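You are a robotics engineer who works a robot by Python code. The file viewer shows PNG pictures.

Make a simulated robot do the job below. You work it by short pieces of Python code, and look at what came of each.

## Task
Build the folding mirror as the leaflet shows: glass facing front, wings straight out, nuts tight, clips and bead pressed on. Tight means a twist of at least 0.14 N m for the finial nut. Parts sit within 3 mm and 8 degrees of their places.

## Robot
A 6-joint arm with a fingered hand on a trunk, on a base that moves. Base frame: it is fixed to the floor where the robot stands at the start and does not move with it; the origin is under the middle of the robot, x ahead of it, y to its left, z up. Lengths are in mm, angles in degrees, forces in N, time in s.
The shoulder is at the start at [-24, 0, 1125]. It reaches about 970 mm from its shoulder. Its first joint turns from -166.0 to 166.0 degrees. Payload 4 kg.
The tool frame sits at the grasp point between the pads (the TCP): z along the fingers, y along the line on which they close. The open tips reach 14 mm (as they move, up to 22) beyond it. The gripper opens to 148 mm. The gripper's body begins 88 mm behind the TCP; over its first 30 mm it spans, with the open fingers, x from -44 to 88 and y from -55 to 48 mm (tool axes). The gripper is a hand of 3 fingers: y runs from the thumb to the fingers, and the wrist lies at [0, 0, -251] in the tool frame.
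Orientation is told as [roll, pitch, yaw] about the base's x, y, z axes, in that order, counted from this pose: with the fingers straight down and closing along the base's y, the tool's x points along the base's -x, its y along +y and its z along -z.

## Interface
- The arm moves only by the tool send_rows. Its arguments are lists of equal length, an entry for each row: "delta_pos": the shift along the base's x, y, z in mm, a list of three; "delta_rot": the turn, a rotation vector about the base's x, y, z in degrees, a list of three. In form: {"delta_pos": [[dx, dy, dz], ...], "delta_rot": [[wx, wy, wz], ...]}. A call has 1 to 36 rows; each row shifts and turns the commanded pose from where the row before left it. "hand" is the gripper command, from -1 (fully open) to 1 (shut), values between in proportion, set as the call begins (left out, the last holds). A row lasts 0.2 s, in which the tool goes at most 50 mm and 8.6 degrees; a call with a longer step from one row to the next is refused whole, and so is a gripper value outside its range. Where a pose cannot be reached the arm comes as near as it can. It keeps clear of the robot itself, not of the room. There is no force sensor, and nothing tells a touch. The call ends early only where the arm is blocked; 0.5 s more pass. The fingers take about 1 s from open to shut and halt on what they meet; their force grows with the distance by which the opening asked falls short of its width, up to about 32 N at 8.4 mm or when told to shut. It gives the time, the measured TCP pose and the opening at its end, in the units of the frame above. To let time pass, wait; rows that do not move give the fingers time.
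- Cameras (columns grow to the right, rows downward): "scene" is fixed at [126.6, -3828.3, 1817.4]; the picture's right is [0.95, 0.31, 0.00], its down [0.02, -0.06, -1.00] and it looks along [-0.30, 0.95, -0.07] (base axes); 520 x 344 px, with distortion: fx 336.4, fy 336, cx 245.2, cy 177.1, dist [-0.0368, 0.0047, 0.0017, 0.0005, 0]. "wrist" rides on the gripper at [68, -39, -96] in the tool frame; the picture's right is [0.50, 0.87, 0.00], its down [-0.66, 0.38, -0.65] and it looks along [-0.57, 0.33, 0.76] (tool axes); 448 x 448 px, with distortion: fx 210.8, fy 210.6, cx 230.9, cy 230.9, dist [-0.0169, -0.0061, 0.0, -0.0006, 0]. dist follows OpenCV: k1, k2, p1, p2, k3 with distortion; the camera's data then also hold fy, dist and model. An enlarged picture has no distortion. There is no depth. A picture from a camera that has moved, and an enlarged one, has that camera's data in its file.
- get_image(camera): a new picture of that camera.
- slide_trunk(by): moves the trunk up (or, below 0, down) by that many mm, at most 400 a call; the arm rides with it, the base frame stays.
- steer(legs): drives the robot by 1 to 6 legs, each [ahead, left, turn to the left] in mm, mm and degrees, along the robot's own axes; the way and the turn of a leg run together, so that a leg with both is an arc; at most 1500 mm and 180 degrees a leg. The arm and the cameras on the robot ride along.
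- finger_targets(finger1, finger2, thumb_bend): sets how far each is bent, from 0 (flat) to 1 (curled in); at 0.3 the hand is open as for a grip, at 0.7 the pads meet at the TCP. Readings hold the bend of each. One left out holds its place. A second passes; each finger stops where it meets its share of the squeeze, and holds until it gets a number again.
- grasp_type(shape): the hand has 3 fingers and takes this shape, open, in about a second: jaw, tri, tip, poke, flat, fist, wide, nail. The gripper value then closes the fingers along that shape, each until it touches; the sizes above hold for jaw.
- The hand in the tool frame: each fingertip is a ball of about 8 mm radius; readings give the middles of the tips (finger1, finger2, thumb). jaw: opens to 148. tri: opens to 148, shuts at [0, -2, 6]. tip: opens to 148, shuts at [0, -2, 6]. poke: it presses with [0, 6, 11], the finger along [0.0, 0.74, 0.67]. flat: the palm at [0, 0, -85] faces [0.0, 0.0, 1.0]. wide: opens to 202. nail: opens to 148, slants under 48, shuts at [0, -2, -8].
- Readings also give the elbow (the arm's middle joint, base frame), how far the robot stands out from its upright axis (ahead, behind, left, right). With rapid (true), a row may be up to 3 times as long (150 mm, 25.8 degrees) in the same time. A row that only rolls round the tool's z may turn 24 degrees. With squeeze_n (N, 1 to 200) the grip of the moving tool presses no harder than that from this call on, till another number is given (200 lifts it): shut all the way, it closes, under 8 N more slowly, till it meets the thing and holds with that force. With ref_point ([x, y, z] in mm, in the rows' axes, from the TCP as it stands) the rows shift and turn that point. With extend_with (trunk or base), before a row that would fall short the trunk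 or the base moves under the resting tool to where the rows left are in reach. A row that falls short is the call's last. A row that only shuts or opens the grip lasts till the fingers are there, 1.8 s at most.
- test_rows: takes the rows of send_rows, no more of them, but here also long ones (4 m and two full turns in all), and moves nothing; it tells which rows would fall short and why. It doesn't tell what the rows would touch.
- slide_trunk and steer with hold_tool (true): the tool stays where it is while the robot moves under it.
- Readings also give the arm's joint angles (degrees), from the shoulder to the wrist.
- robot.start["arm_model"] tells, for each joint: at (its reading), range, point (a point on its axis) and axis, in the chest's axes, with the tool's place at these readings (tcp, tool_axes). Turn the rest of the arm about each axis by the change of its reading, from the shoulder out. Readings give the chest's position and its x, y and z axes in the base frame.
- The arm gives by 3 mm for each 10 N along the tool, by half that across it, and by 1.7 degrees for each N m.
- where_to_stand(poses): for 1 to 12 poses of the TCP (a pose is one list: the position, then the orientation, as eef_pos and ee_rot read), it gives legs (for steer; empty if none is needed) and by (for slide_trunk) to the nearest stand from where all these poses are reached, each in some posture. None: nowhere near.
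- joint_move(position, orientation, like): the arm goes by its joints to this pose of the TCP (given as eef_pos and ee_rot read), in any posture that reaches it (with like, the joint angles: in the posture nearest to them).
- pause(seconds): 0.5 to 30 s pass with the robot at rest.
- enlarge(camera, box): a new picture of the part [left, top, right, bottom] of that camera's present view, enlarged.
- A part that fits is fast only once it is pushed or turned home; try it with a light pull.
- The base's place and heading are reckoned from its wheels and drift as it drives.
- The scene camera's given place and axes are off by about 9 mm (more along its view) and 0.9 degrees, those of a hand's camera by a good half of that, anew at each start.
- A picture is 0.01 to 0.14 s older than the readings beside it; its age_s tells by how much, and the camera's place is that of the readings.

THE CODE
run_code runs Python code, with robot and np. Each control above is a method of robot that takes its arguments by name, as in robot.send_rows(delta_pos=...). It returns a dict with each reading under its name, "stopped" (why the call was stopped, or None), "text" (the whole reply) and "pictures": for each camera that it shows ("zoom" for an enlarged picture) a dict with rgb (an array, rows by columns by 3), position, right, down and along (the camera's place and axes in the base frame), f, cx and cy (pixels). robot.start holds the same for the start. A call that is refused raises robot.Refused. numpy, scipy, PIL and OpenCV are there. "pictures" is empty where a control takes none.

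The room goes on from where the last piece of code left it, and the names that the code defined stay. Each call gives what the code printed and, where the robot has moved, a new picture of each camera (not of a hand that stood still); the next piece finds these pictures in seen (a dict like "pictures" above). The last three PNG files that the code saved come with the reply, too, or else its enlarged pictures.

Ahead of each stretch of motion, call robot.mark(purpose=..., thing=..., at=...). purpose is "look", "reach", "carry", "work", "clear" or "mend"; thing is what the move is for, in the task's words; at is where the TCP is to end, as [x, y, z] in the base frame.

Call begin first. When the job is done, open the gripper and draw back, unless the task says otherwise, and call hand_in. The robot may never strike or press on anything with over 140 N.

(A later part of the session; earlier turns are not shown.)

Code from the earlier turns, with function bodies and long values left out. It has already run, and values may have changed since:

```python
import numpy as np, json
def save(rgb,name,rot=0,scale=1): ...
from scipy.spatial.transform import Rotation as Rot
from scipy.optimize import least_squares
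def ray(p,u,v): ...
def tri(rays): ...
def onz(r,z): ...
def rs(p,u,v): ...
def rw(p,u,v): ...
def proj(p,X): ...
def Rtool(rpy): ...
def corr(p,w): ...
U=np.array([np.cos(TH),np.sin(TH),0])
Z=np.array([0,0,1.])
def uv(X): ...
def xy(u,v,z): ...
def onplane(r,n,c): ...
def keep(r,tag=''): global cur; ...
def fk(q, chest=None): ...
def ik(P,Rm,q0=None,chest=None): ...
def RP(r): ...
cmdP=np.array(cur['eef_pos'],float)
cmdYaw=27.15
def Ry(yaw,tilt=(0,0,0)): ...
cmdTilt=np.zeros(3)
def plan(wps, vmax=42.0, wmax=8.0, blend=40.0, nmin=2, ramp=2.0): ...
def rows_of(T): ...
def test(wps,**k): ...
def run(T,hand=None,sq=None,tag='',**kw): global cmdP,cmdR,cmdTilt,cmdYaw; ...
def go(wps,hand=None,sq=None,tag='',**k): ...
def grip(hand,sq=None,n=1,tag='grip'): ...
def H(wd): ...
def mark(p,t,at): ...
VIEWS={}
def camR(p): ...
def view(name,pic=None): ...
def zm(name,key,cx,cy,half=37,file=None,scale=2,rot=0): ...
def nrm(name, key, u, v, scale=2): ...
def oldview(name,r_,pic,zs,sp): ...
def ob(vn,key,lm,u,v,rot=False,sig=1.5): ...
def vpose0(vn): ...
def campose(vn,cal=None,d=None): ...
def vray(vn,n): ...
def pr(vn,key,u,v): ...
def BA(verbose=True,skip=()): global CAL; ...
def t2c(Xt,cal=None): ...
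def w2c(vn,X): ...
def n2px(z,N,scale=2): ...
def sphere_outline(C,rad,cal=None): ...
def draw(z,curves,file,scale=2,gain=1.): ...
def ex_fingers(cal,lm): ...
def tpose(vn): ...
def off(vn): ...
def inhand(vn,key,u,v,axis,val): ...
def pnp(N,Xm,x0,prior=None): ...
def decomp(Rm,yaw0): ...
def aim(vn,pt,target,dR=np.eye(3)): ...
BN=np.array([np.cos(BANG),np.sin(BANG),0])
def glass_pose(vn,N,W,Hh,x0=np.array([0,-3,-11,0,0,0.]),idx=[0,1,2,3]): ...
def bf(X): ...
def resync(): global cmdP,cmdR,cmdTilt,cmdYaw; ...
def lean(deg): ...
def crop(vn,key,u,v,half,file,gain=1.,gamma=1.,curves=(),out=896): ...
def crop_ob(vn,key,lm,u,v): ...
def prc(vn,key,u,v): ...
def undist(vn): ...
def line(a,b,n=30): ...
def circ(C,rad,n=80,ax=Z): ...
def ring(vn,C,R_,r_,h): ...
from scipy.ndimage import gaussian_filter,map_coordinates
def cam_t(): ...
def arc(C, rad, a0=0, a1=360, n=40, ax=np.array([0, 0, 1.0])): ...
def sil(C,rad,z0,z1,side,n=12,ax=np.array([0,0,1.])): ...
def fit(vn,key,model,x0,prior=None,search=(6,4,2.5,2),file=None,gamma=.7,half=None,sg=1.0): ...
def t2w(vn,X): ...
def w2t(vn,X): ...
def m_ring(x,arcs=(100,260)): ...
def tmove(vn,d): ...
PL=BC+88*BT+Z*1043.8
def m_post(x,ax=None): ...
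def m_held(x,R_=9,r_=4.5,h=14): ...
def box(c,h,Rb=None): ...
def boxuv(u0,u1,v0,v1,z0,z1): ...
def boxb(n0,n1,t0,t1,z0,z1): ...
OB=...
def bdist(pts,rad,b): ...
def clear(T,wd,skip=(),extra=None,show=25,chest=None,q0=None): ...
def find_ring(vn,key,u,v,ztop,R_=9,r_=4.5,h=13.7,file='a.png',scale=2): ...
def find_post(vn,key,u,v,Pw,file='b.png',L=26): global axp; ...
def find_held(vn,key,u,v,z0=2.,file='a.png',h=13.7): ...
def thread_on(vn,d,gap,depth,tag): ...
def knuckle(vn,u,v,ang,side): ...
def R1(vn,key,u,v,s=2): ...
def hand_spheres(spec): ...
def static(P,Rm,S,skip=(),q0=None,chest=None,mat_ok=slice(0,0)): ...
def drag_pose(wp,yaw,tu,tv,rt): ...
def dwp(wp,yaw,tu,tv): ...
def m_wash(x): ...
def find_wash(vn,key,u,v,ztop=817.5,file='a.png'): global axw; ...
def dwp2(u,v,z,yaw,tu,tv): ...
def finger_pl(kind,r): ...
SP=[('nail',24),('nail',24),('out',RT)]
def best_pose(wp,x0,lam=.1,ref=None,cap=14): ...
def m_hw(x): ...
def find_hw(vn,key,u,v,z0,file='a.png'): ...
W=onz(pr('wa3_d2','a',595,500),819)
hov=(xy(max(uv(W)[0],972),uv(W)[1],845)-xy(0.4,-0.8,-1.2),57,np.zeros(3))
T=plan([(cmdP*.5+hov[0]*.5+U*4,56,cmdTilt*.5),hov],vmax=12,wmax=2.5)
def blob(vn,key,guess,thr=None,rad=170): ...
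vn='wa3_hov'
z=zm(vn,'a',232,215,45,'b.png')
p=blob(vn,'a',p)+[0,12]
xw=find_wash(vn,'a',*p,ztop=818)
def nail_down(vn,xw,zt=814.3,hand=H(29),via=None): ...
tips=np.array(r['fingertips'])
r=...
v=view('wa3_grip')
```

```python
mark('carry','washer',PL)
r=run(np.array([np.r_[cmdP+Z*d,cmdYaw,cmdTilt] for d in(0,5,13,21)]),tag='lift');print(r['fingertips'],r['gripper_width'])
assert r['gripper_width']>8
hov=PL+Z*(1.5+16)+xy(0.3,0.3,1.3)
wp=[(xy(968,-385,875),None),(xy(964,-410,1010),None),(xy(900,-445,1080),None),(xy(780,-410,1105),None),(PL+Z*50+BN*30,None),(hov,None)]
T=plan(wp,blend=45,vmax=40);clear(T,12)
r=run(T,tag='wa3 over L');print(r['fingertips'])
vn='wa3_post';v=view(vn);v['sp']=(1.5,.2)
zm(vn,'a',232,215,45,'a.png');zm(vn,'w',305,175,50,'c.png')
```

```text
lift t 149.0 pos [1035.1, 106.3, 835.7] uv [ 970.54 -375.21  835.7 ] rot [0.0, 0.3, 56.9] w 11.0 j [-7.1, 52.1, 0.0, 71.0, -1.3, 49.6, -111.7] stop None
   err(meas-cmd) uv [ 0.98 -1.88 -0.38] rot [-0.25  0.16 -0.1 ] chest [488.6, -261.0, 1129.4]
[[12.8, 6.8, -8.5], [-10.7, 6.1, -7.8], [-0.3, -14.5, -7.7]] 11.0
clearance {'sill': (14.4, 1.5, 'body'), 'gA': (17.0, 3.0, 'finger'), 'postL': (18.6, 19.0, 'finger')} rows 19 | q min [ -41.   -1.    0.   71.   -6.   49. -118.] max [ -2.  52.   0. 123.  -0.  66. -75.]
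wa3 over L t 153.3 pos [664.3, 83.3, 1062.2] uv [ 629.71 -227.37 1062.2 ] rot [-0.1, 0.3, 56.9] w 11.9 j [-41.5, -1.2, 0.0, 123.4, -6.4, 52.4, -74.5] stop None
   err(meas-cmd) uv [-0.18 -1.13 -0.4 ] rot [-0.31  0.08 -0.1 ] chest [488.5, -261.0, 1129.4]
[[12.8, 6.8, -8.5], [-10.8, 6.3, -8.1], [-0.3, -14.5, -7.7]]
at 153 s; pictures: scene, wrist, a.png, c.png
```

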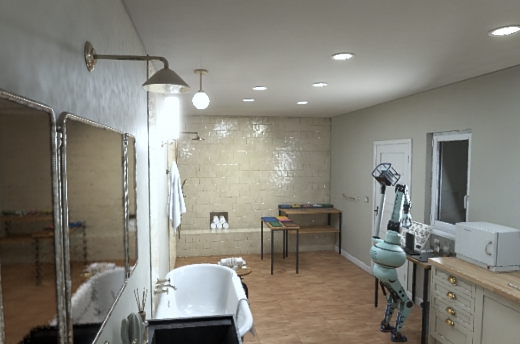

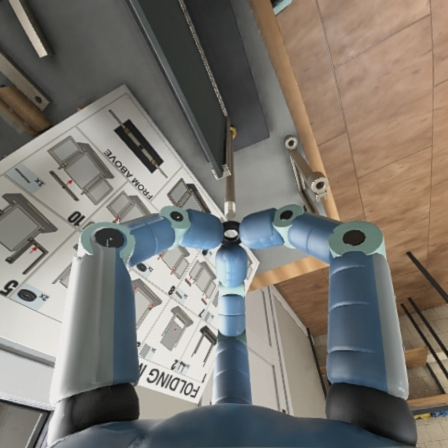

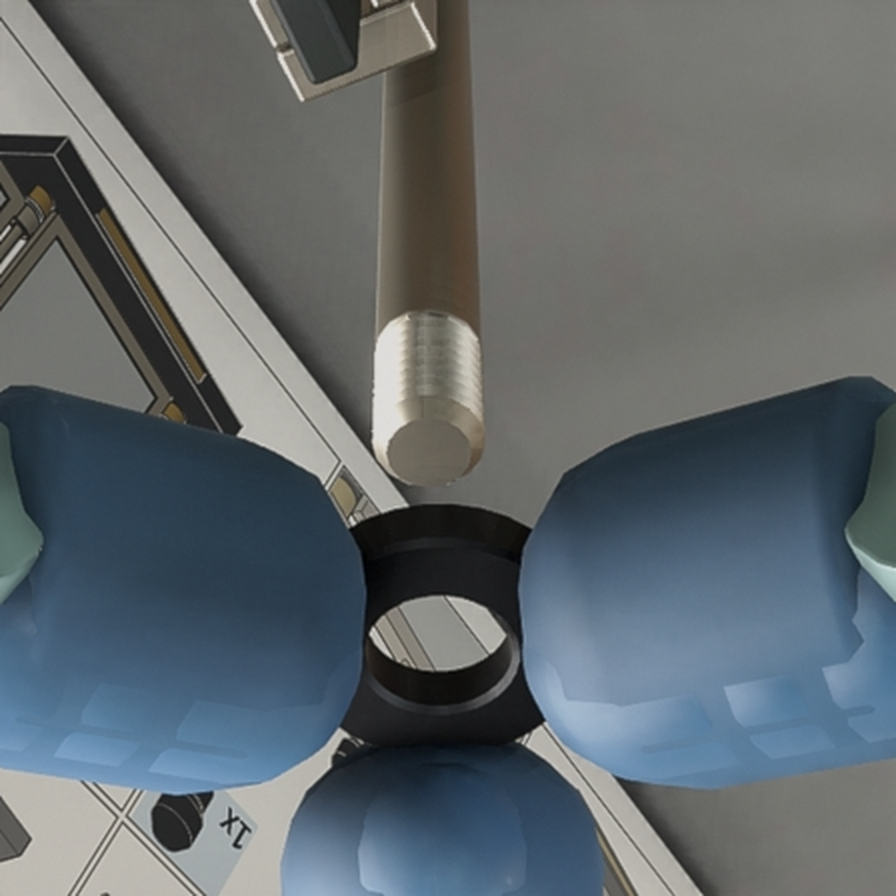

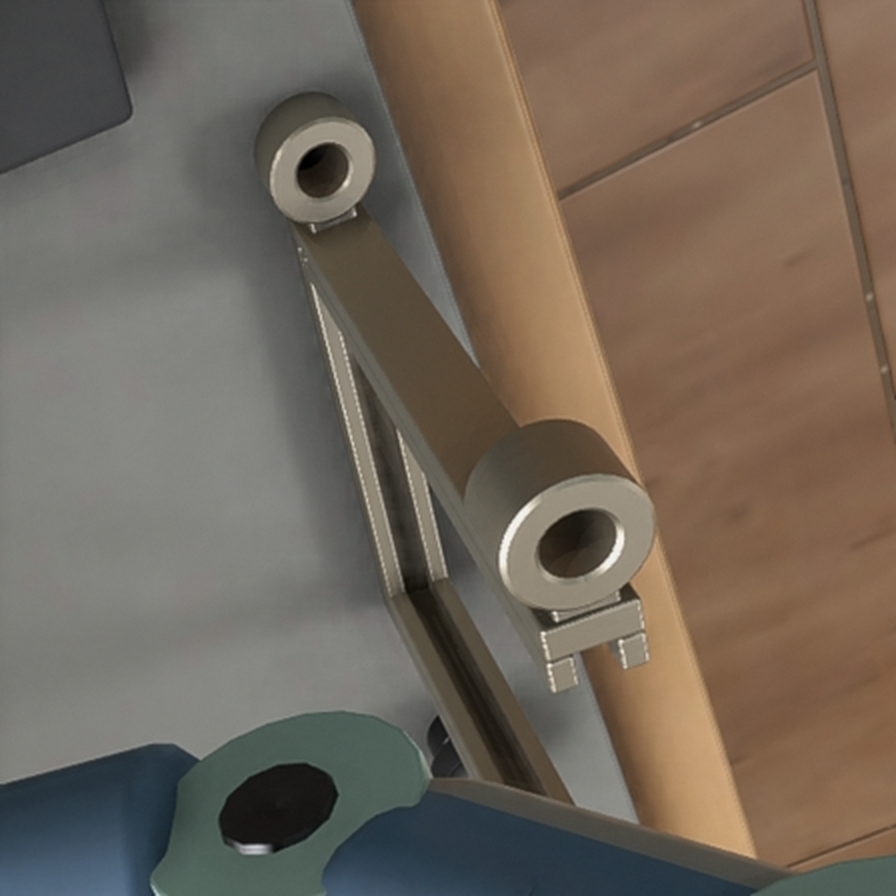

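```python
def find_hw(vn,key,u,v,z0,file='a.png'):
    C0=inhand(vn,key,u,v,2,z0)
    xs,rms=fit(vn,key,m_hw,np.r_[C0,0,0],prior=lambda x:[x[3]/2,x[4]/2,(x[2]-z0)/.02],file=file,search=(3,2,1.5))
    b=xs[:3]+4*Rot.from_rotvec(np.radians([xs[3],xs[4],0])).apply([0,0,1.]);print('held',xs,'rms',round(rms,2),'bottom',b);return b
print('earlier:');find_hw('wa2_post','a',426,658,-3.3)
b=find_hw(vn,'a',441,653,-3.2);pp=find_post(vn,'a',428,451,PL)
```

```text
earlier:
held [-1.46 -0.14 -3.3  -1.98  2.08] rms 0.37 bottom [-1.31 -0.01  0.7 ]
held [-1.83  1.25 -1.37 -1.08 -1.72] rms 0.24 bottom [-1.95  1.33  2.62]
post by world [-0.    0.46 18.46] by picture [-1.15  0.2  18.46  3.98  2.91 12.14] rms 0.25 by size [-1.99  0.69 19.78]
at 153 s; pictures: a.png, b.png
```

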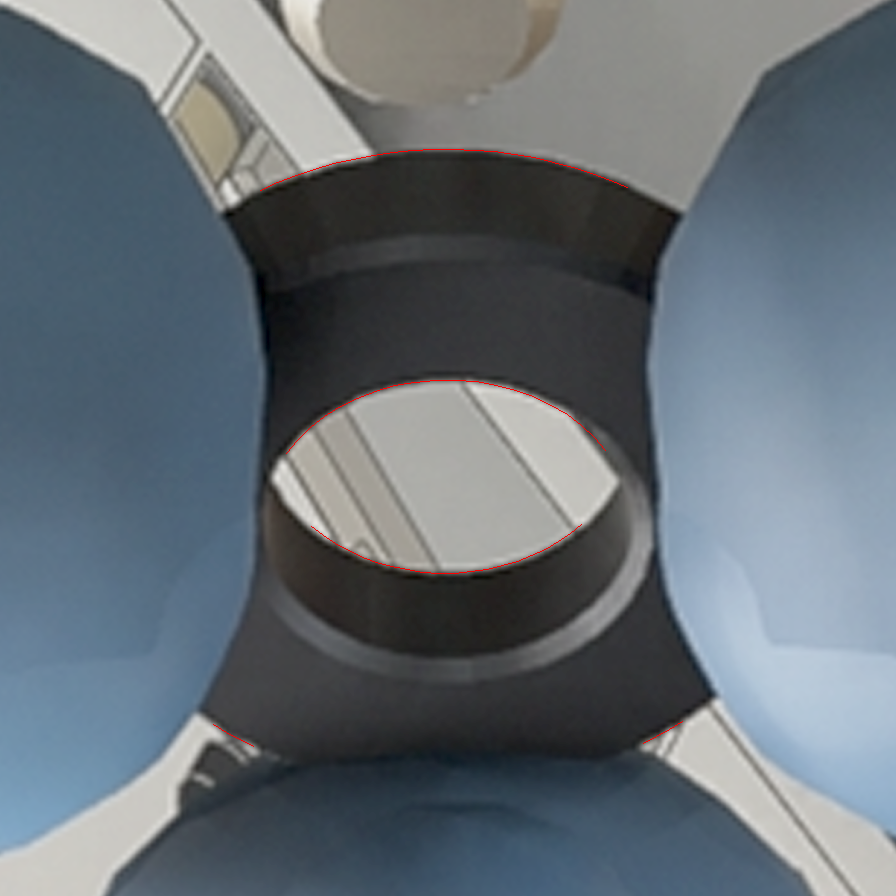

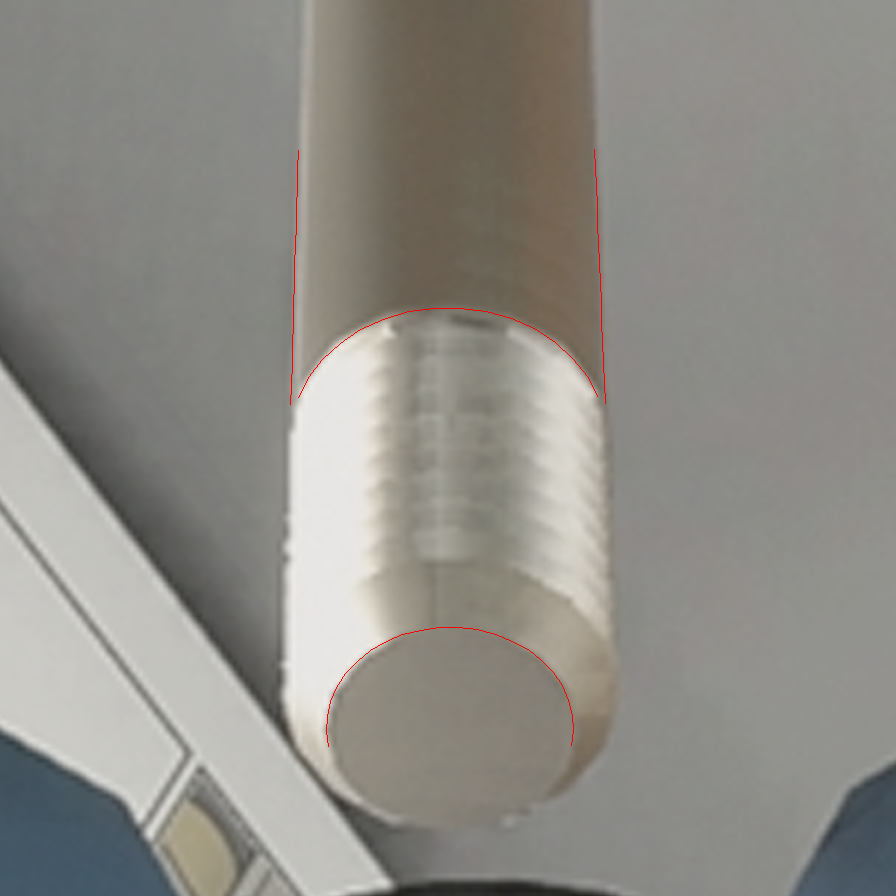

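```python
r=thread_on(vn,[-0.6,-0.2],17.6,9,'washer on L');print(r['fingertips'])
v=view('wa3_on');zm('wa3_on','a',232,225,45);crop('wa3_on','a',448,448,448,'a.png',gamma=.7)
```

```text
washer on L t 155.0 pos [665.2, 84.8, 1036.5] uv [ 631.2  -226.44 1036.5 ] rot [0.1, 0.2, 56.9] w 11.8 j [-40.8, 1.4, 0.0, 125.0, -6.5, 48.1, -74.7] stop None
   err(meas-cmd) uv [ 0.73 -0.27  0.5 ] rot [-0.11  0.19 -0.1 ] chest [488.1, -261.1, 1129.4]
[[9.7, 6.6, -10.7], [-10.8, 6.3, -8.1], [-0.3, -14.5, -7.7]]
at 155 s; pictures: scene, wrist, a.png
```

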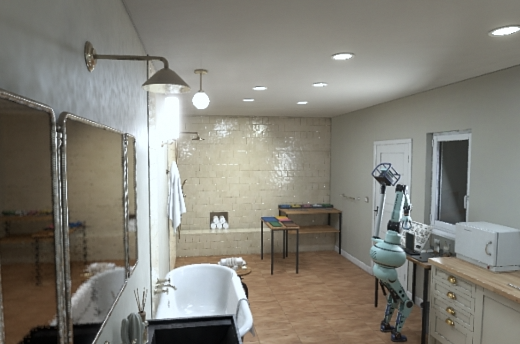

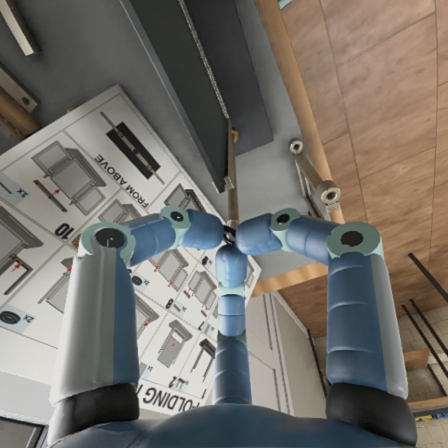

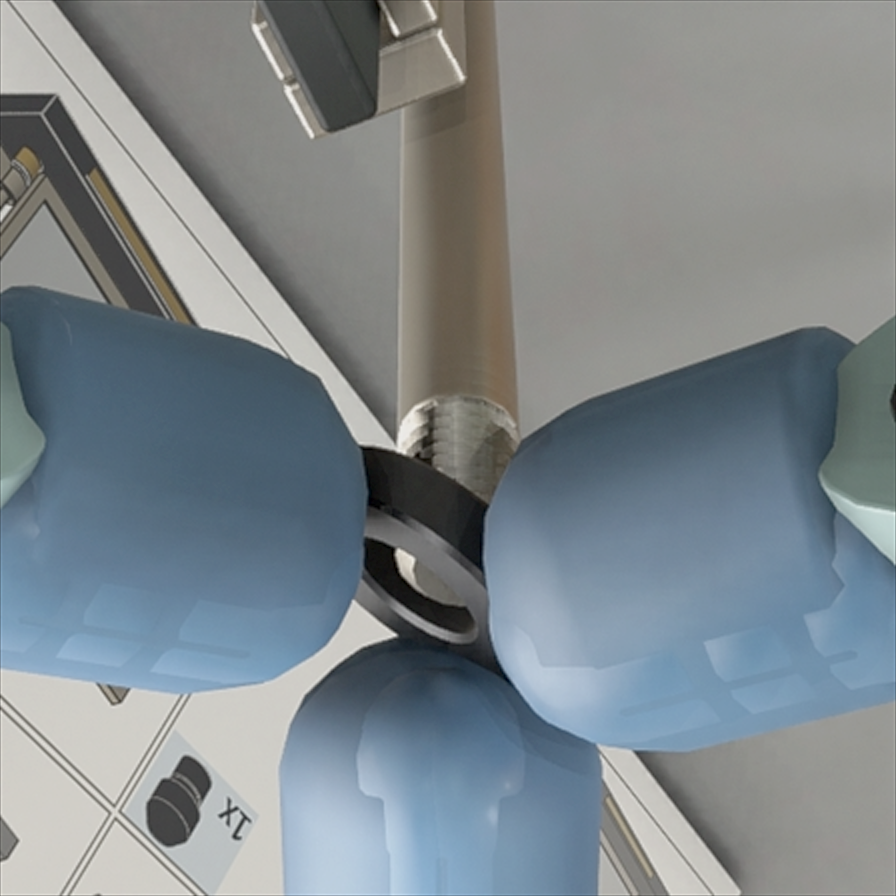

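```python
vn='wa3_on'
pt=w2t(vn,PL);axp=tpose(vn)[0].T@(-Z);print('post by world',pt)
C0=inhand(vn,'a',459,440,2,pt[2]+12)-12*axp;print(C0)
xp,rms=fit(vn,'a',lambda x:[sil(x,4,14,36,1,14,axp),sil(x,4,14,36,-1,14,axp),arc(x+12*axp,4,-70,70,16,axp)],C0,prior=lambda x:[(x[2]-pt[2])*30],search=(6,4,2,1.5));print('post',xp,rms)
def m_t(x):
    C=x[:3];ax=Rot.from_rotvec(np.radians([x[3],x[4],0])).apply([0,0,1.]);return C,ax
# washer pose from hand-picked outline points
obs_top_hole=[(372,537),(410,551),(450,583),(476,620),(474,638),(455,641),(420,625),(385,597),(366,570)]
obs_bot_out=[(366,447),(400,453),(440,473),(482,505)]
obs_top_out=[(368,507),(405,521),(445,550),(482,590)]
z=VIEWS[vn]['zs']['a']
def res(x):
    C,ax=m_t(x);e=[]
    for pts,cv in((obs_top_hole,arc(C+.3*ax,4.6,0,360,300,ax)),(obs_bot_out,arc(C+3.7*ax,9,-90,90,300,ax)),(obs_top_out,arc(C+.5*ax,9,-90,90,300,ax))):
        px=n2px(z,t2c(cv))
        for p in pts:
            d=np.linalg.norm(px-p,axis=1);k=min(d.argmin(),len(px)-2);t=px[k+1]-px[k];t/=np.linalg.norm(t);e.append((np.array(p)-px[k])@[-t[1],t[0]])
    return np.r_[e,(x[2]+6)/1.]
best=min((least_squares(res,[0,-1,-6,a,b]) for a in(-25,-10,10) for b in(-25,0,25)),key=lambda s:s.cost);x=best.x;C,ax=m_t(x);print(x,best.cost,ax)
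crop(vn,'a',440,540,190,'a.png',gamma=.6,curves=[(t2c(arc(C+.3*ax,4.6,0,360,60,ax)),'red'),(t2c(arc(C+3.7*ax,9,0,360,60,ax)),'red'),(t2c(arc(C+3.7*ax,4.6,0,360,60,ax)),'yellow'),(t2c(arc(xp,2.9,0,360,60,axp)),'cyan')])
print('hole bottom centre',C+4*ax)
```

```text
post by world [ 1.96  0.48 -6.61]
[ 2.24  0.59 -6.61]
post [ 2.06  0.63 -6.61] 0.36534310926830627
[  0.13  -1.66  -8.31 -22.33  37.62] 113.66706979260468 [0.59 0.35 0.72]
hole bottom centre [ 2.51 -0.25 -5.42]
at 155 s; pictures: a.png
```

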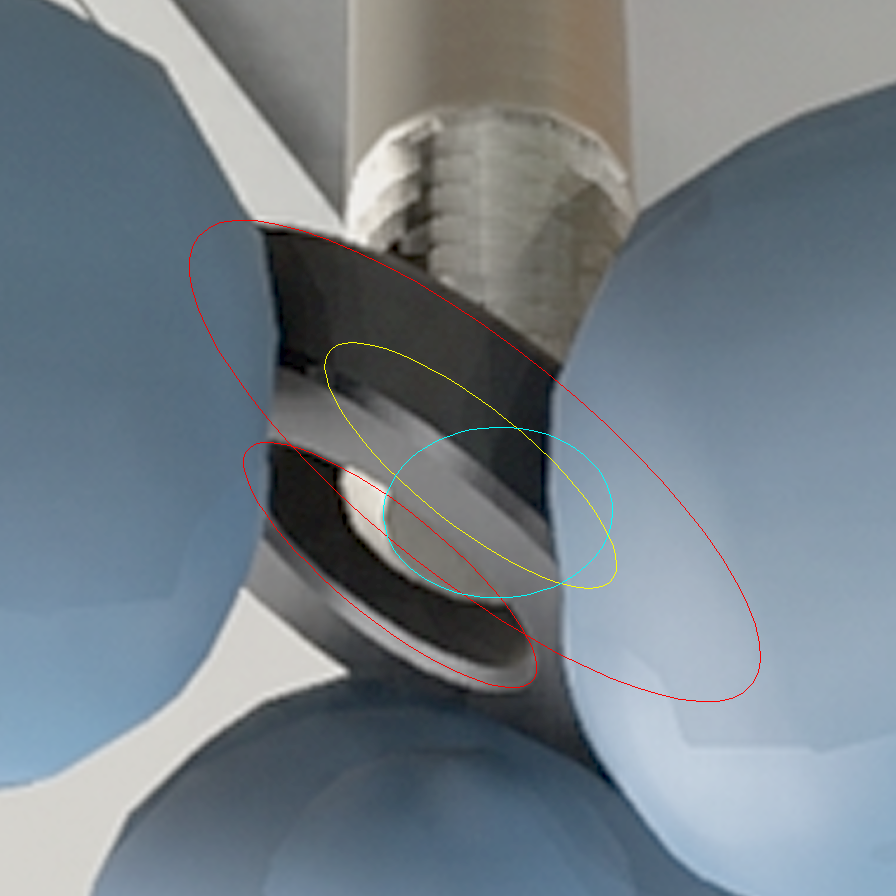

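```python
mark('mend','washer',tmove(vn,[2,0.3,-4]))
r=go([(tmove(vn,[2.0,0.3,-4]),None)],vmax=1.5,ramp=1,tag='ease');print(r['fingertips'])
vn='wa3_on2';v=view(vn);zm(vn,'a',232,225,45);crop(vn,'a',440,540,260,'a.png',gamma=.6)
print(w2t(vn,PL))
```

```text
ease t 156.1 pos [664.9, 84.5, 1039.3] uv [ 630.79 -226.57 1039.3 ] rot [0.0, 0.2, 56.9] w 11.1 j [-40.8, 0.9, 0.0, 125.2, -6.5, 48.4, -74.8] stop None
   err(meas-cmd) uv [ 2.19  0.33 -0.7 ] rot [-0.17  0.11 -0.1 ] chest [488.4, -260.6, 1129.4]
[[12.5, 6.9, -9.1], [-11.8, 5.8, -8.2], [-0.7, -12.1, -9.7]]
[ 1.02  0.75 -4.1 ]
at 156 s; pictures: scene, wrist, a.png
```

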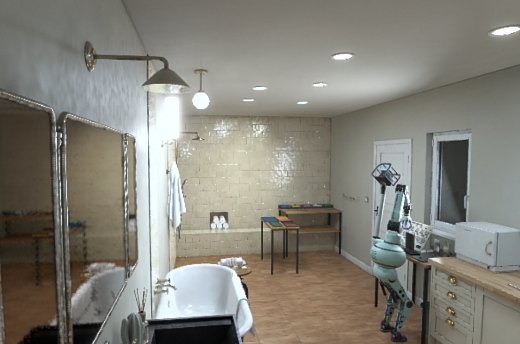

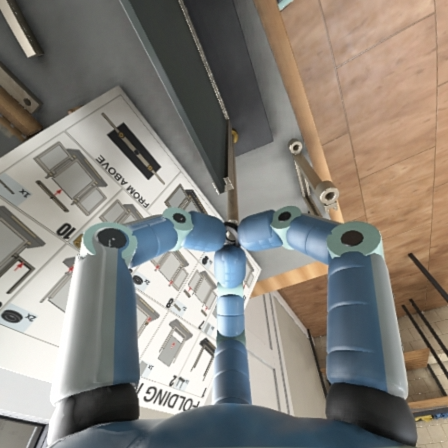

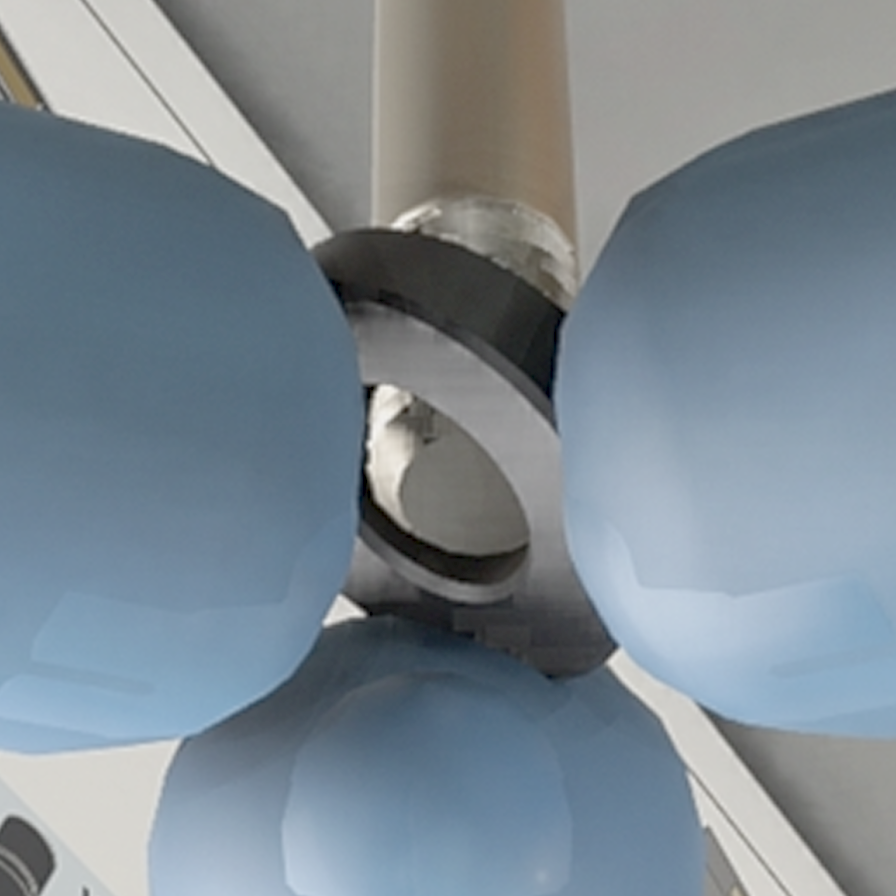

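```python
def fit_pts(vn,key,sets,x0s,prior,file='a.png',extra=()):
    z=VIEWS[vn]['zs'][key+'_c']
    def cv_(x,spec,n=300):
        C,ax=m_t(x);return arc(C+spec[0]*ax,spec[1],spec[2],spec[3],n,ax)
    def res(x):
        e=[]
        for pts,spec in sets:
            px=n2px(z,t2c(cv_(x,spec)),1)
            for p in pts:
                d=np.linalg.norm(px-p,axis=1);k=min(d.argmin(),len(px)-2);t=px[k+1]-px[k];t/=np.linalg.norm(t);e.append((np.array(p)-px[k])@[-t[1],t[0]]/2)
        return np.r_[e,prior(x)]
    b=min((least_squares(res,x0) for x0 in x0s),key=lambda s:s.cost);x=b.x
    draw(z,[(t2c(cv_(x,s[1],60)),'red') for s in sets]+list(extra),file,scale=1);print(x,'cost',b.cost,'axis',m_t(x)[1]);return x
pt=w2t(vn,PL);axp=tpose(vn)[0].T@(-Z)
C0=inhand(vn,'a',457,450,2,pt[2]+12)-12*axp
xp,rms=fit(vn,'a',lambda x:[sil(x,4,14,36,1,14,axp),sil(x,4,14,36,-1,14,axp),arc(x+12*axp,4,-20,70,16,axp)],C0,prior=lambda x:[(x[2]-pt[2])*30],search=(6,4,2,1.5));print('post',xp,rms)
sets=[([(385,384),(420,397),(460,427),(500,473),(523,515),(529,545),(520,568),(490,582),(450,580),(400,556),(365,520)],(.4,4.52,0,360)),
 ([(318,244),(360,228),(410,230),(460,246),(520,277),(560,310)],(3.6,9,-100,100)),
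 ([(614,655),(590,674),(560,679)],(.4,9,100,260)),([(345,592),(360,607)],(.4,9,100,260)),
 ([(365,492),(400,527),(450,553),(490,555),(520,546)],(3.6,4.52,90,270))]
x=fit_pts(vn,'a',sets,[[0,-1,-6,a,b] for a in(-25,-10,10) for b in(-25,0,25)],lambda x:[(x[2]+5.5)/1.],extra=[(t2c(arc(xp,2.9,0,360,60,axp)),'cyan')])
C,ax=m_t(x);print('tilt',np.degrees(np.arccos(ax[2])),'bottom centre',C+4*ax,'mid',C+2*ax)
```

```text
post [-0.26  1.82 -4.1 ] 0.40565518223281133
[ -3.73   0.98  -0.81 -29.87  15.02] cost 571.9595733474622 axis [0.25 0.49 0.83]
tilt 33.430271660832574 bottom centre [-2.74  2.95  2.53] mid [-3.24  1.97  0.86]
at 156 s; pictures: a.png
```

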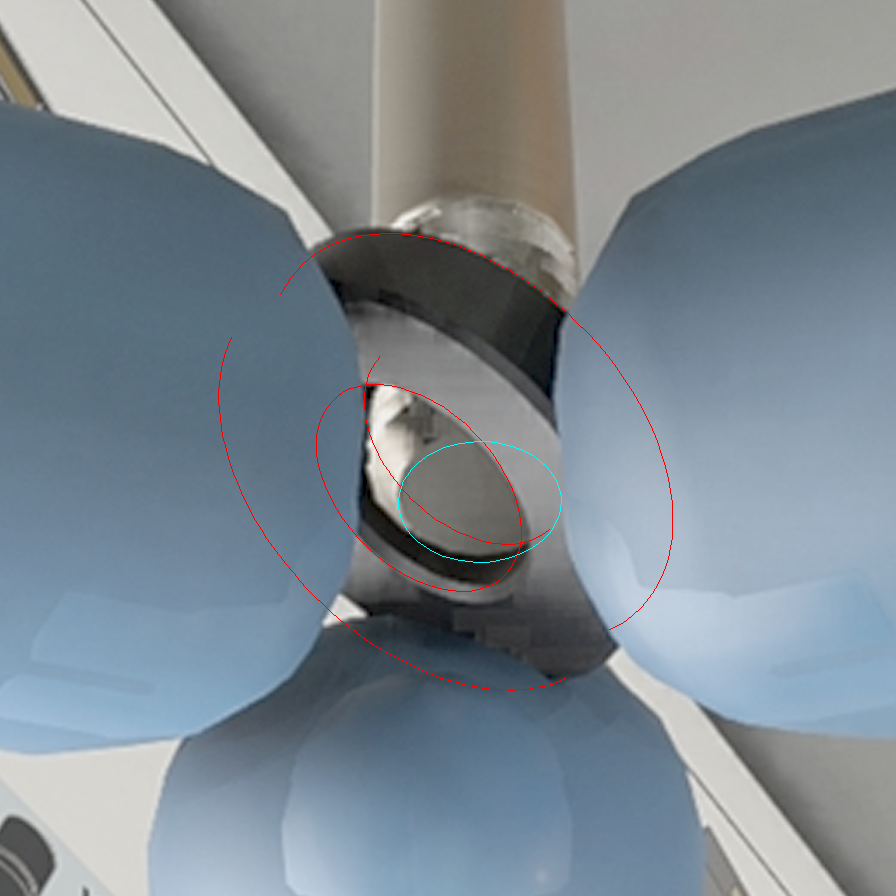

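```python
import inspect
v=view('m1'); v['sp']=(1.5,.2)
save(v['pic']['rgb'],'c.png',scale=2)
print(VIEWS['wa3_on2']['zs'].keys())
for k,z in VIEWS['wa3_on2']['zs'].items(): print(k,z['f'],z['cx'],z['cy'],z['rgb'].shape)
```

```text
dict_keys(['a', 'a_c'])
a 1046.5 218.1 253.4 (448, 448, 3)
a_c 3606.4 442.31384615384616 391.65538461538466 (896, 896, 3)
at 158 s; pictures: c.png
```

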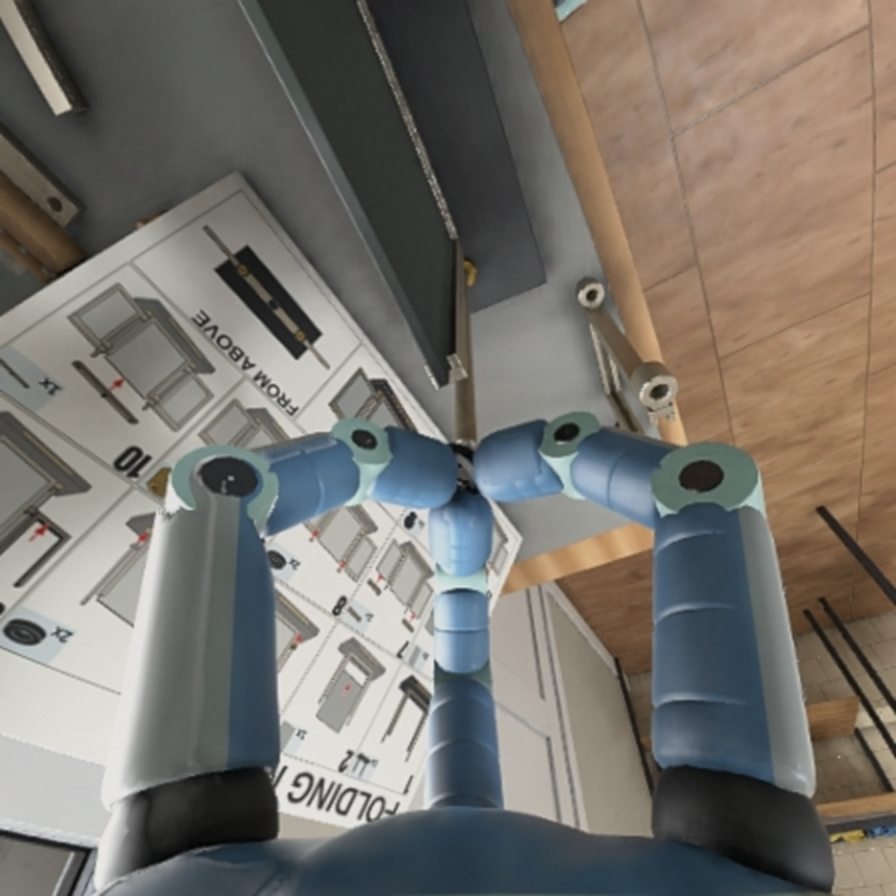

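```python
z=zm('m1','a',232,232,37)
q=crop('m1','a',448,448,200,'a.png',gamma=.55)
q2=crop('m1','a',448,448,400,'b.png',gamma=.55)
```

```text
at 160 s; pictures: a.png, b.png
```

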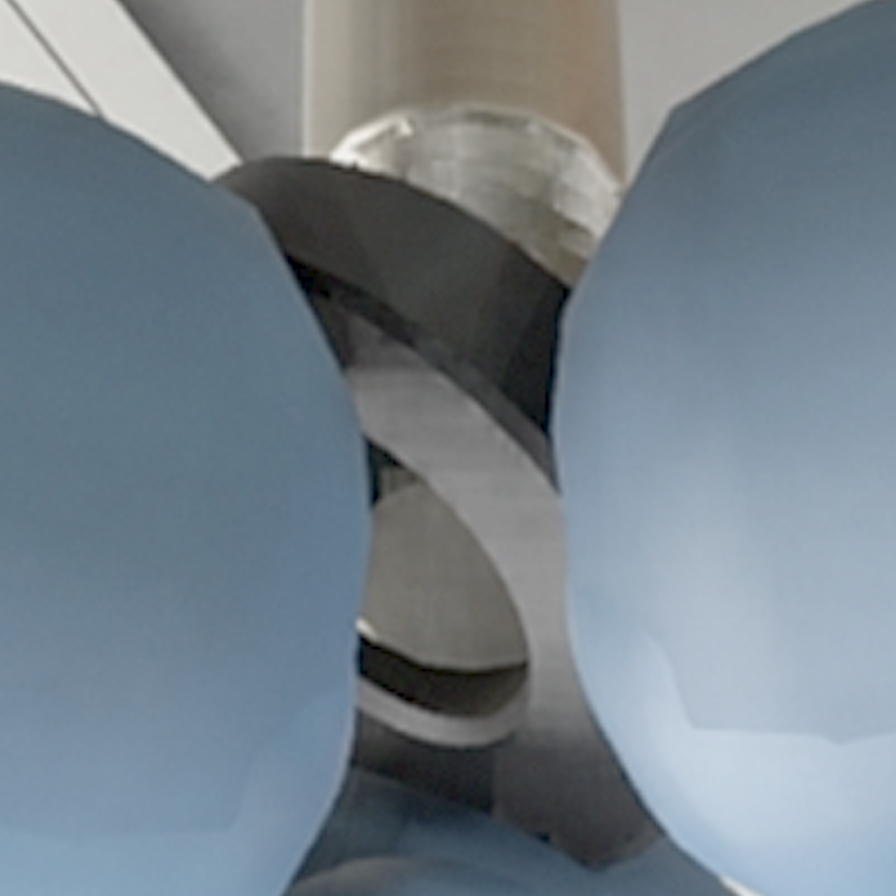

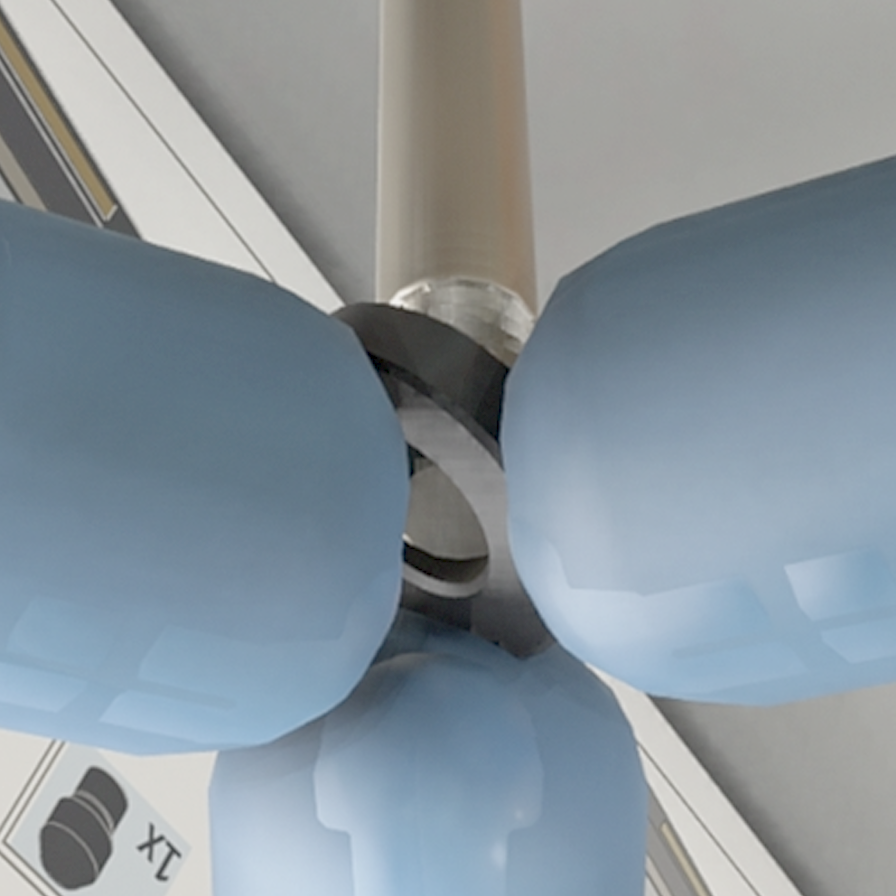

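```python
vn='m1'
q=crop('m1','a',448,448,200,'a.png',gamma=.55)
ob_=[(220,180),(260,161),(300,156),(350,163),(400,178),(450,202),(500,232),(550,268)]
ot_=[(300,261),(350,283),(400,314)]
near_=[(372,438),(410,467),(450,505),(490,555),(515,605)]
far_top=[(505,733),(465,746),(420,738),(362,705)]
far_low=[(362,681),(400,702),(450,717),(490,712)]
x0s=[np.r_[0,0,-5,a,b] for a in (-30,-15,0) for b in (0,15,30)]
for ch in (.4,.6):
  for pz in (-4,-5,-6,-7):
    x=fit_pts(vn,'a',[(ob_,(4-ch,9,-90,90)),(ot_,(ch,9,-90,90)),(near_,(0,4.5+ch,-120,120)),(far_top,(0,4.5+ch,60,300)),(far_low,(ch,4.5,60,300))],x0s,lambda x:[(x[2]-pz)/.5],file='a.png')
```

```text
[ -1.98  -0.19  -2.84 -30.71  25.12] cost 12.82971540227479 axis [0.4  0.49 0.77]
[ -1.81  -0.28  -3.06 -30.54  25.19] cost 19.09846426999515 axis [0.41 0.49 0.77]
[ -1.65  -0.36  -3.27 -30.41  25.27] cost 28.449042934601014 axis [0.41 0.49 0.77]
[ -1.48  -0.46  -3.5  -30.3   25.37] cost 40.95627283110174 axis [0.41 0.49 0.77]
[ -1.39  -0.67  -3.63 -30.5   25.34] cost 119.10257783451678 axis [0.41 0.49 0.77]
[ -1.2   -0.77  -3.88 -30.3   25.4 ] cost 122.11864413202692 axis [0.41 0.49 0.77]
[ -0.98  -0.9   -4.16 -29.99  25.43] cost 128.1209269932769 axis [0.41 0.48 0.77]
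[ -0.78  -1.01  -4.43 -29.73  25.47] cost 136.93667607972745 axis [0.41 0.48 0.78]
at 160 s; pictures: a.png
```

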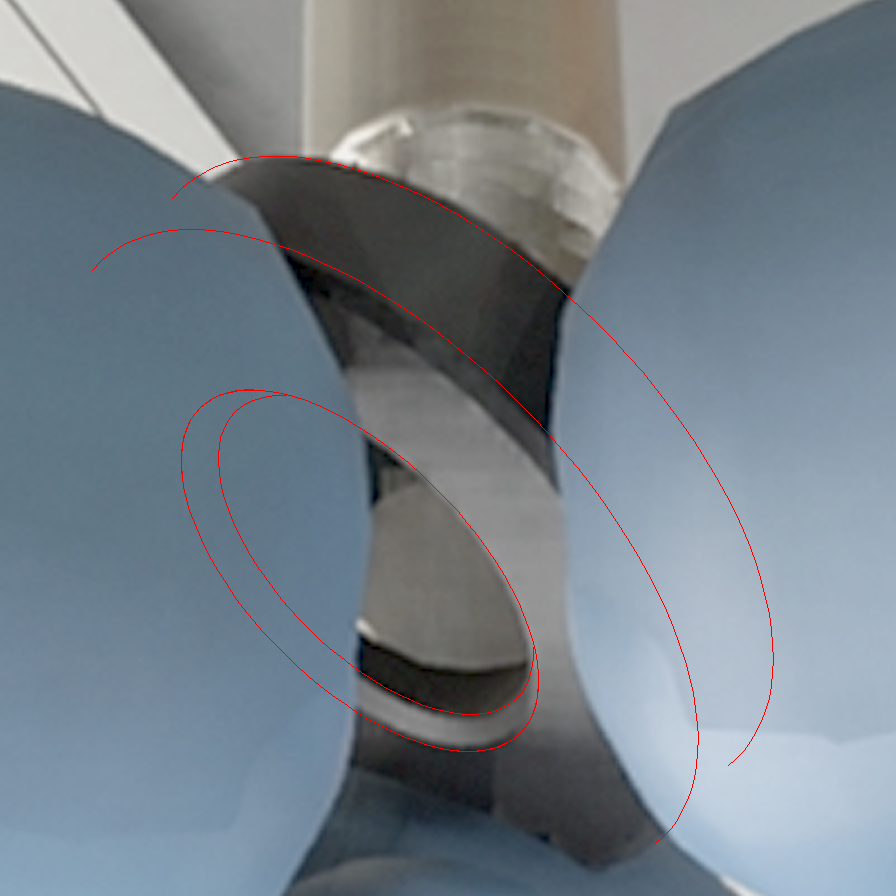

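```python
vn='m1'
axw=np.array([.41,.49,.77]);axw/=np.linalg.norm(axw)
Rm,Pp=tpose(vn);a=Rm@axw;k=np.cross(a,-Z);ang=np.degrees(np.arcsin(np.linalg.norm(k)));k/=np.linalg.norm(k);print(ang,uv(k))
piv=np.array([0,1.4,0.]);pw=t2w(vn,piv);print(uv(pw))
wp1=aim(vn,piv,pw,Rot.from_rotvec(k*np.radians(18)).as_matrix())
wp2=aim(vn,piv,pw,Rot.from_rotvec(k*np.radians(35)).as_matrix())
print(wp1,wp2,uv(cmdP))
T=plan([wp1,wp2],wmax=3.5);clear(T,11,show=60);test([wp1,wp2],wmax=3.5)
print(list(OB.keys()))
```

```text
39.81191089391063 [-0.34 -0.94  0.  ]
[ 630.06 -225.53 1039.8 ]
(array([ 663.04,   83.21, 1040.34]), np.float64(56.99999999999999), array([  2.17, -17.87,   0.  ])) (array([ 662.9 ,   83.19, 1040.62]), np.float64(57.0), array([  4.22, -34.75,   0.  ])) [ 628.6 -226.9 1040. ]
clearance {'postL': (-0.0, 1.5, 'finger'), 'glass': (19.3, 0.0, 'finger'), 'frame': (24.5, 13.0, 'finger')} rows 13 | q min [-65.  -2.   0. 126. -58.  45. -74.] max [-41.   2.   0. 137.  -7.  52. -13.]
13 rows: every row is in reach
fingertips at the last pose, as now bent (base frame): [[651.0, 76.0, 1041.0], [661.0, 95.0, 1048.0], [667.0, 76.0, 1053.0]]
['sill', 'wall', 'leaflet', 'strutR', 'strutL', 'counter', 'appl', 'gA', 'gB', 'rackA', 'rackB', 'rackC', 'frame', 'glass', 'postR', 'postL', 'base', 'wing1', 'wing2', 'dowel1', 'dowel2', 'bar', 'fin1', 'fin2', 'clip2', 'foot']
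at 162 s; pictures: scene, wrist
```

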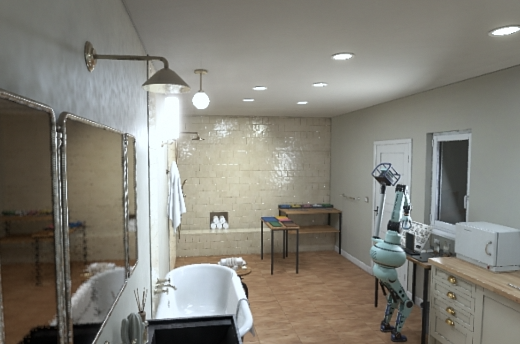

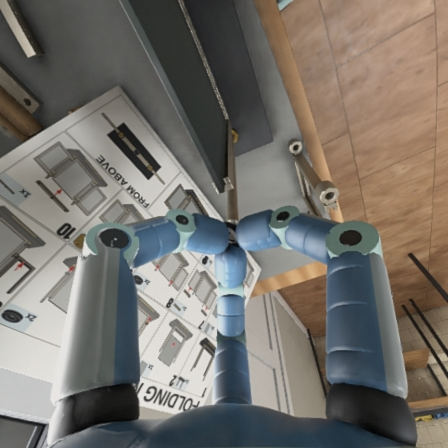

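```python
mark('mend','black washer',pw)
w=(wp1[0]+.8*U,wp1[1],wp1[2])
go([w],wmax=3.0,tag='wa3_lean1')
v=view('m2'); v['sp']=(1.5,.2)
z=zm('m2','a',232,232,37)
q=crop('m2','a',448,448,200,'a.png',gamma=.55);print(cur['fingertips'])
print(w2t('m2',PL))
```

```text
wa3_lean1 t 164.3 pos [664.4, 85.6, 1040.2] uv [ 630.85 -225.36 1040.2 ] rot [-13.8, -11.4, 58.4] w 10.4 j [-52.8, -1.5, 0.0, 131.9, -33.8, 44.5, -43.1] stop None
   err(meas-cmd) uv [ 1.5   1.52 -0.14] rot [0.07 0.18 0.03] chest [488.3, -260.6, 1129.4]
[[10.8, 5.0, -10.0], [-11.0, 6.9, -8.2], [0.4, -11.5, -9.5]]
[ 0.07 -0.77 -3.55]
at 164 s; pictures: scene, wrist, a.png
```

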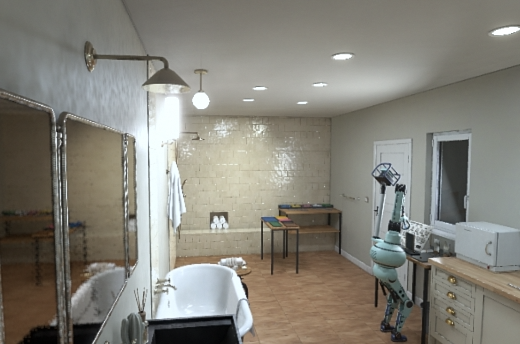

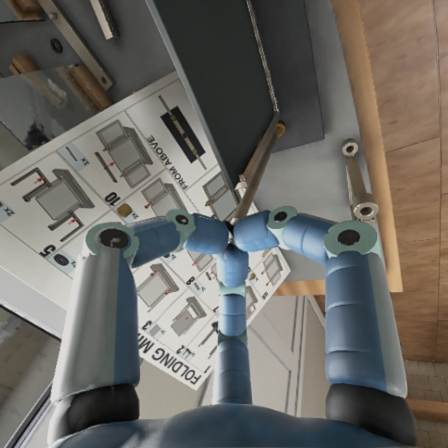

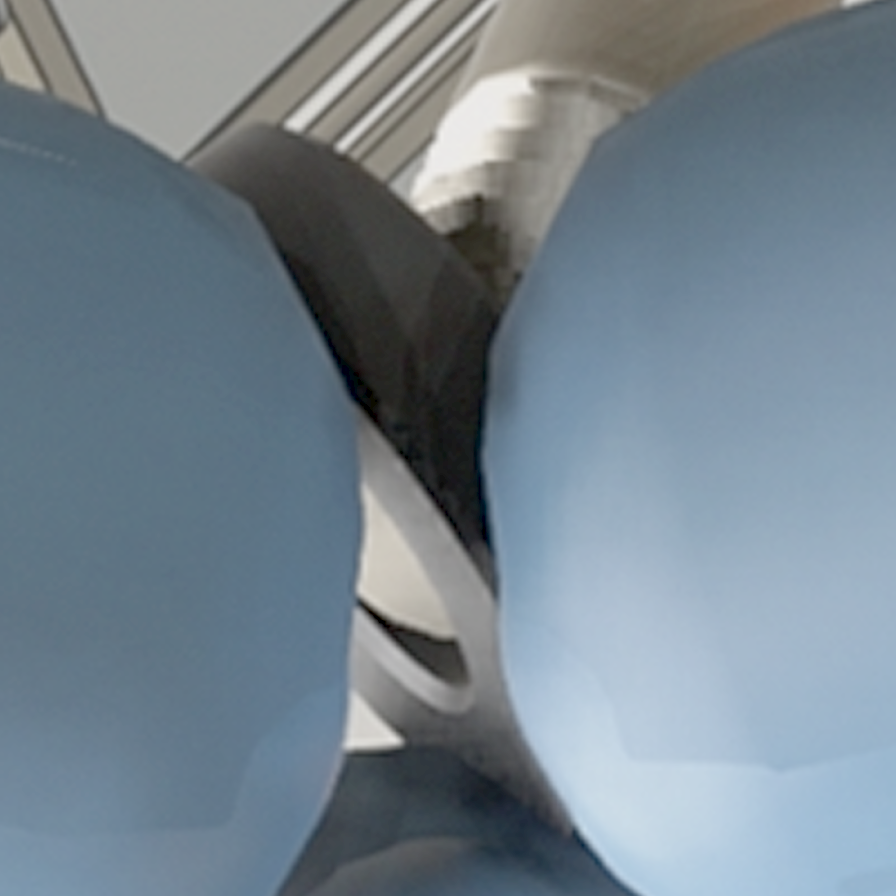

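```python
vn='m2'
ob_=[(200,153),(230,128),(260,121),(300,134),(350,162),(400,198),(450,245)]
near_=[(365,490),(400,540),(430,585),(455,635)]
far_top=[(468,708),(445,712),(400,685),(360,648)]
far_low=[(362,612),(400,652),(440,680)]
ot_far=[(350,690),(380,718),(402,740)]
x0s=[np.r_[0,0,-4,a,b] for a in (-45,-30) for b in (20,40)]
for ch in (.4,):
  for pz in (-3,-4,-5):
    x=fit_pts(vn,'a',[(ob_,(4-ch,9,-120,120)),(near_,(0,4.5+ch,-120,120)),(far_top,(0,4.5+ch,60,300)),(far_low,(ch,4.5,60,300)),(ot_far,(0,9-ch,90,270))],x0s,lambda x:[(x[2]-pz)/.5],file='a.png')
    C,ax=m_t(x);Rm,Pp=tpose(vn);aw=Rm@ax;print('world axis',uv(aw),np.degrees(np.arccos(-aw[2])),'centre',uv(t2w(vn,C)), 'mouth',uv(t2w(vn,C+4*ax)))
axp=tpose(vn)[0].T@(-Z);pt=w2t(vn,PL)
z=VIEWS[vn]['zs']['a_c']
cs=[(t2c(arc(C+s[0]*ax,s[1],0,360,80,ax)),'red') for s in [(3.6,9),(0,4.9),(0,8.6)]]
cs+=[(t2c(c),'lime') for c in [arc(pt,2.9,0,360,40,axp),arc(pt+11.8*axp,4,-90,90,20,axp),sil(pt,4,1,26,1,10,axp),sil(pt,4,1,26,-1,10,axp)]]
draw(z,cs,'b.png',scale=1)
```

```text
[ -1.01  -1.46  -3.22 -36.04  41.21] cost 51.4022240951811 axis [0.61 0.54 0.58]
world axis [-0.6   0.09 -0.8 ] 37.21183845877921 centre [ 630.91 -226.62 1043.86] mouth [ 628.52 -226.28 1040.67]
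[ -0.79  -1.57  -3.51 -35.98  41.3 ] cost 52.00056922528828 axis [0.62 0.54 0.58]
world axis [-0.6   0.08 -0.8 ] 37.24919946250887 centre [ 630.7  -226.79 1044.12] mouth [ 628.3  -226.46 1040.93]
[ -0.57  -1.69  -3.8  -35.91  41.39] cost 55.38727378826941 axis [0.62 0.54 0.58]
world axis [-0.6   0.08 -0.8 ] 37.28189137611163 centre [ 630.48 -226.97 1044.38] mouth [ 628.08 -226.65 1041.2 ]
at 164 s; pictures: a.png, b.png
```

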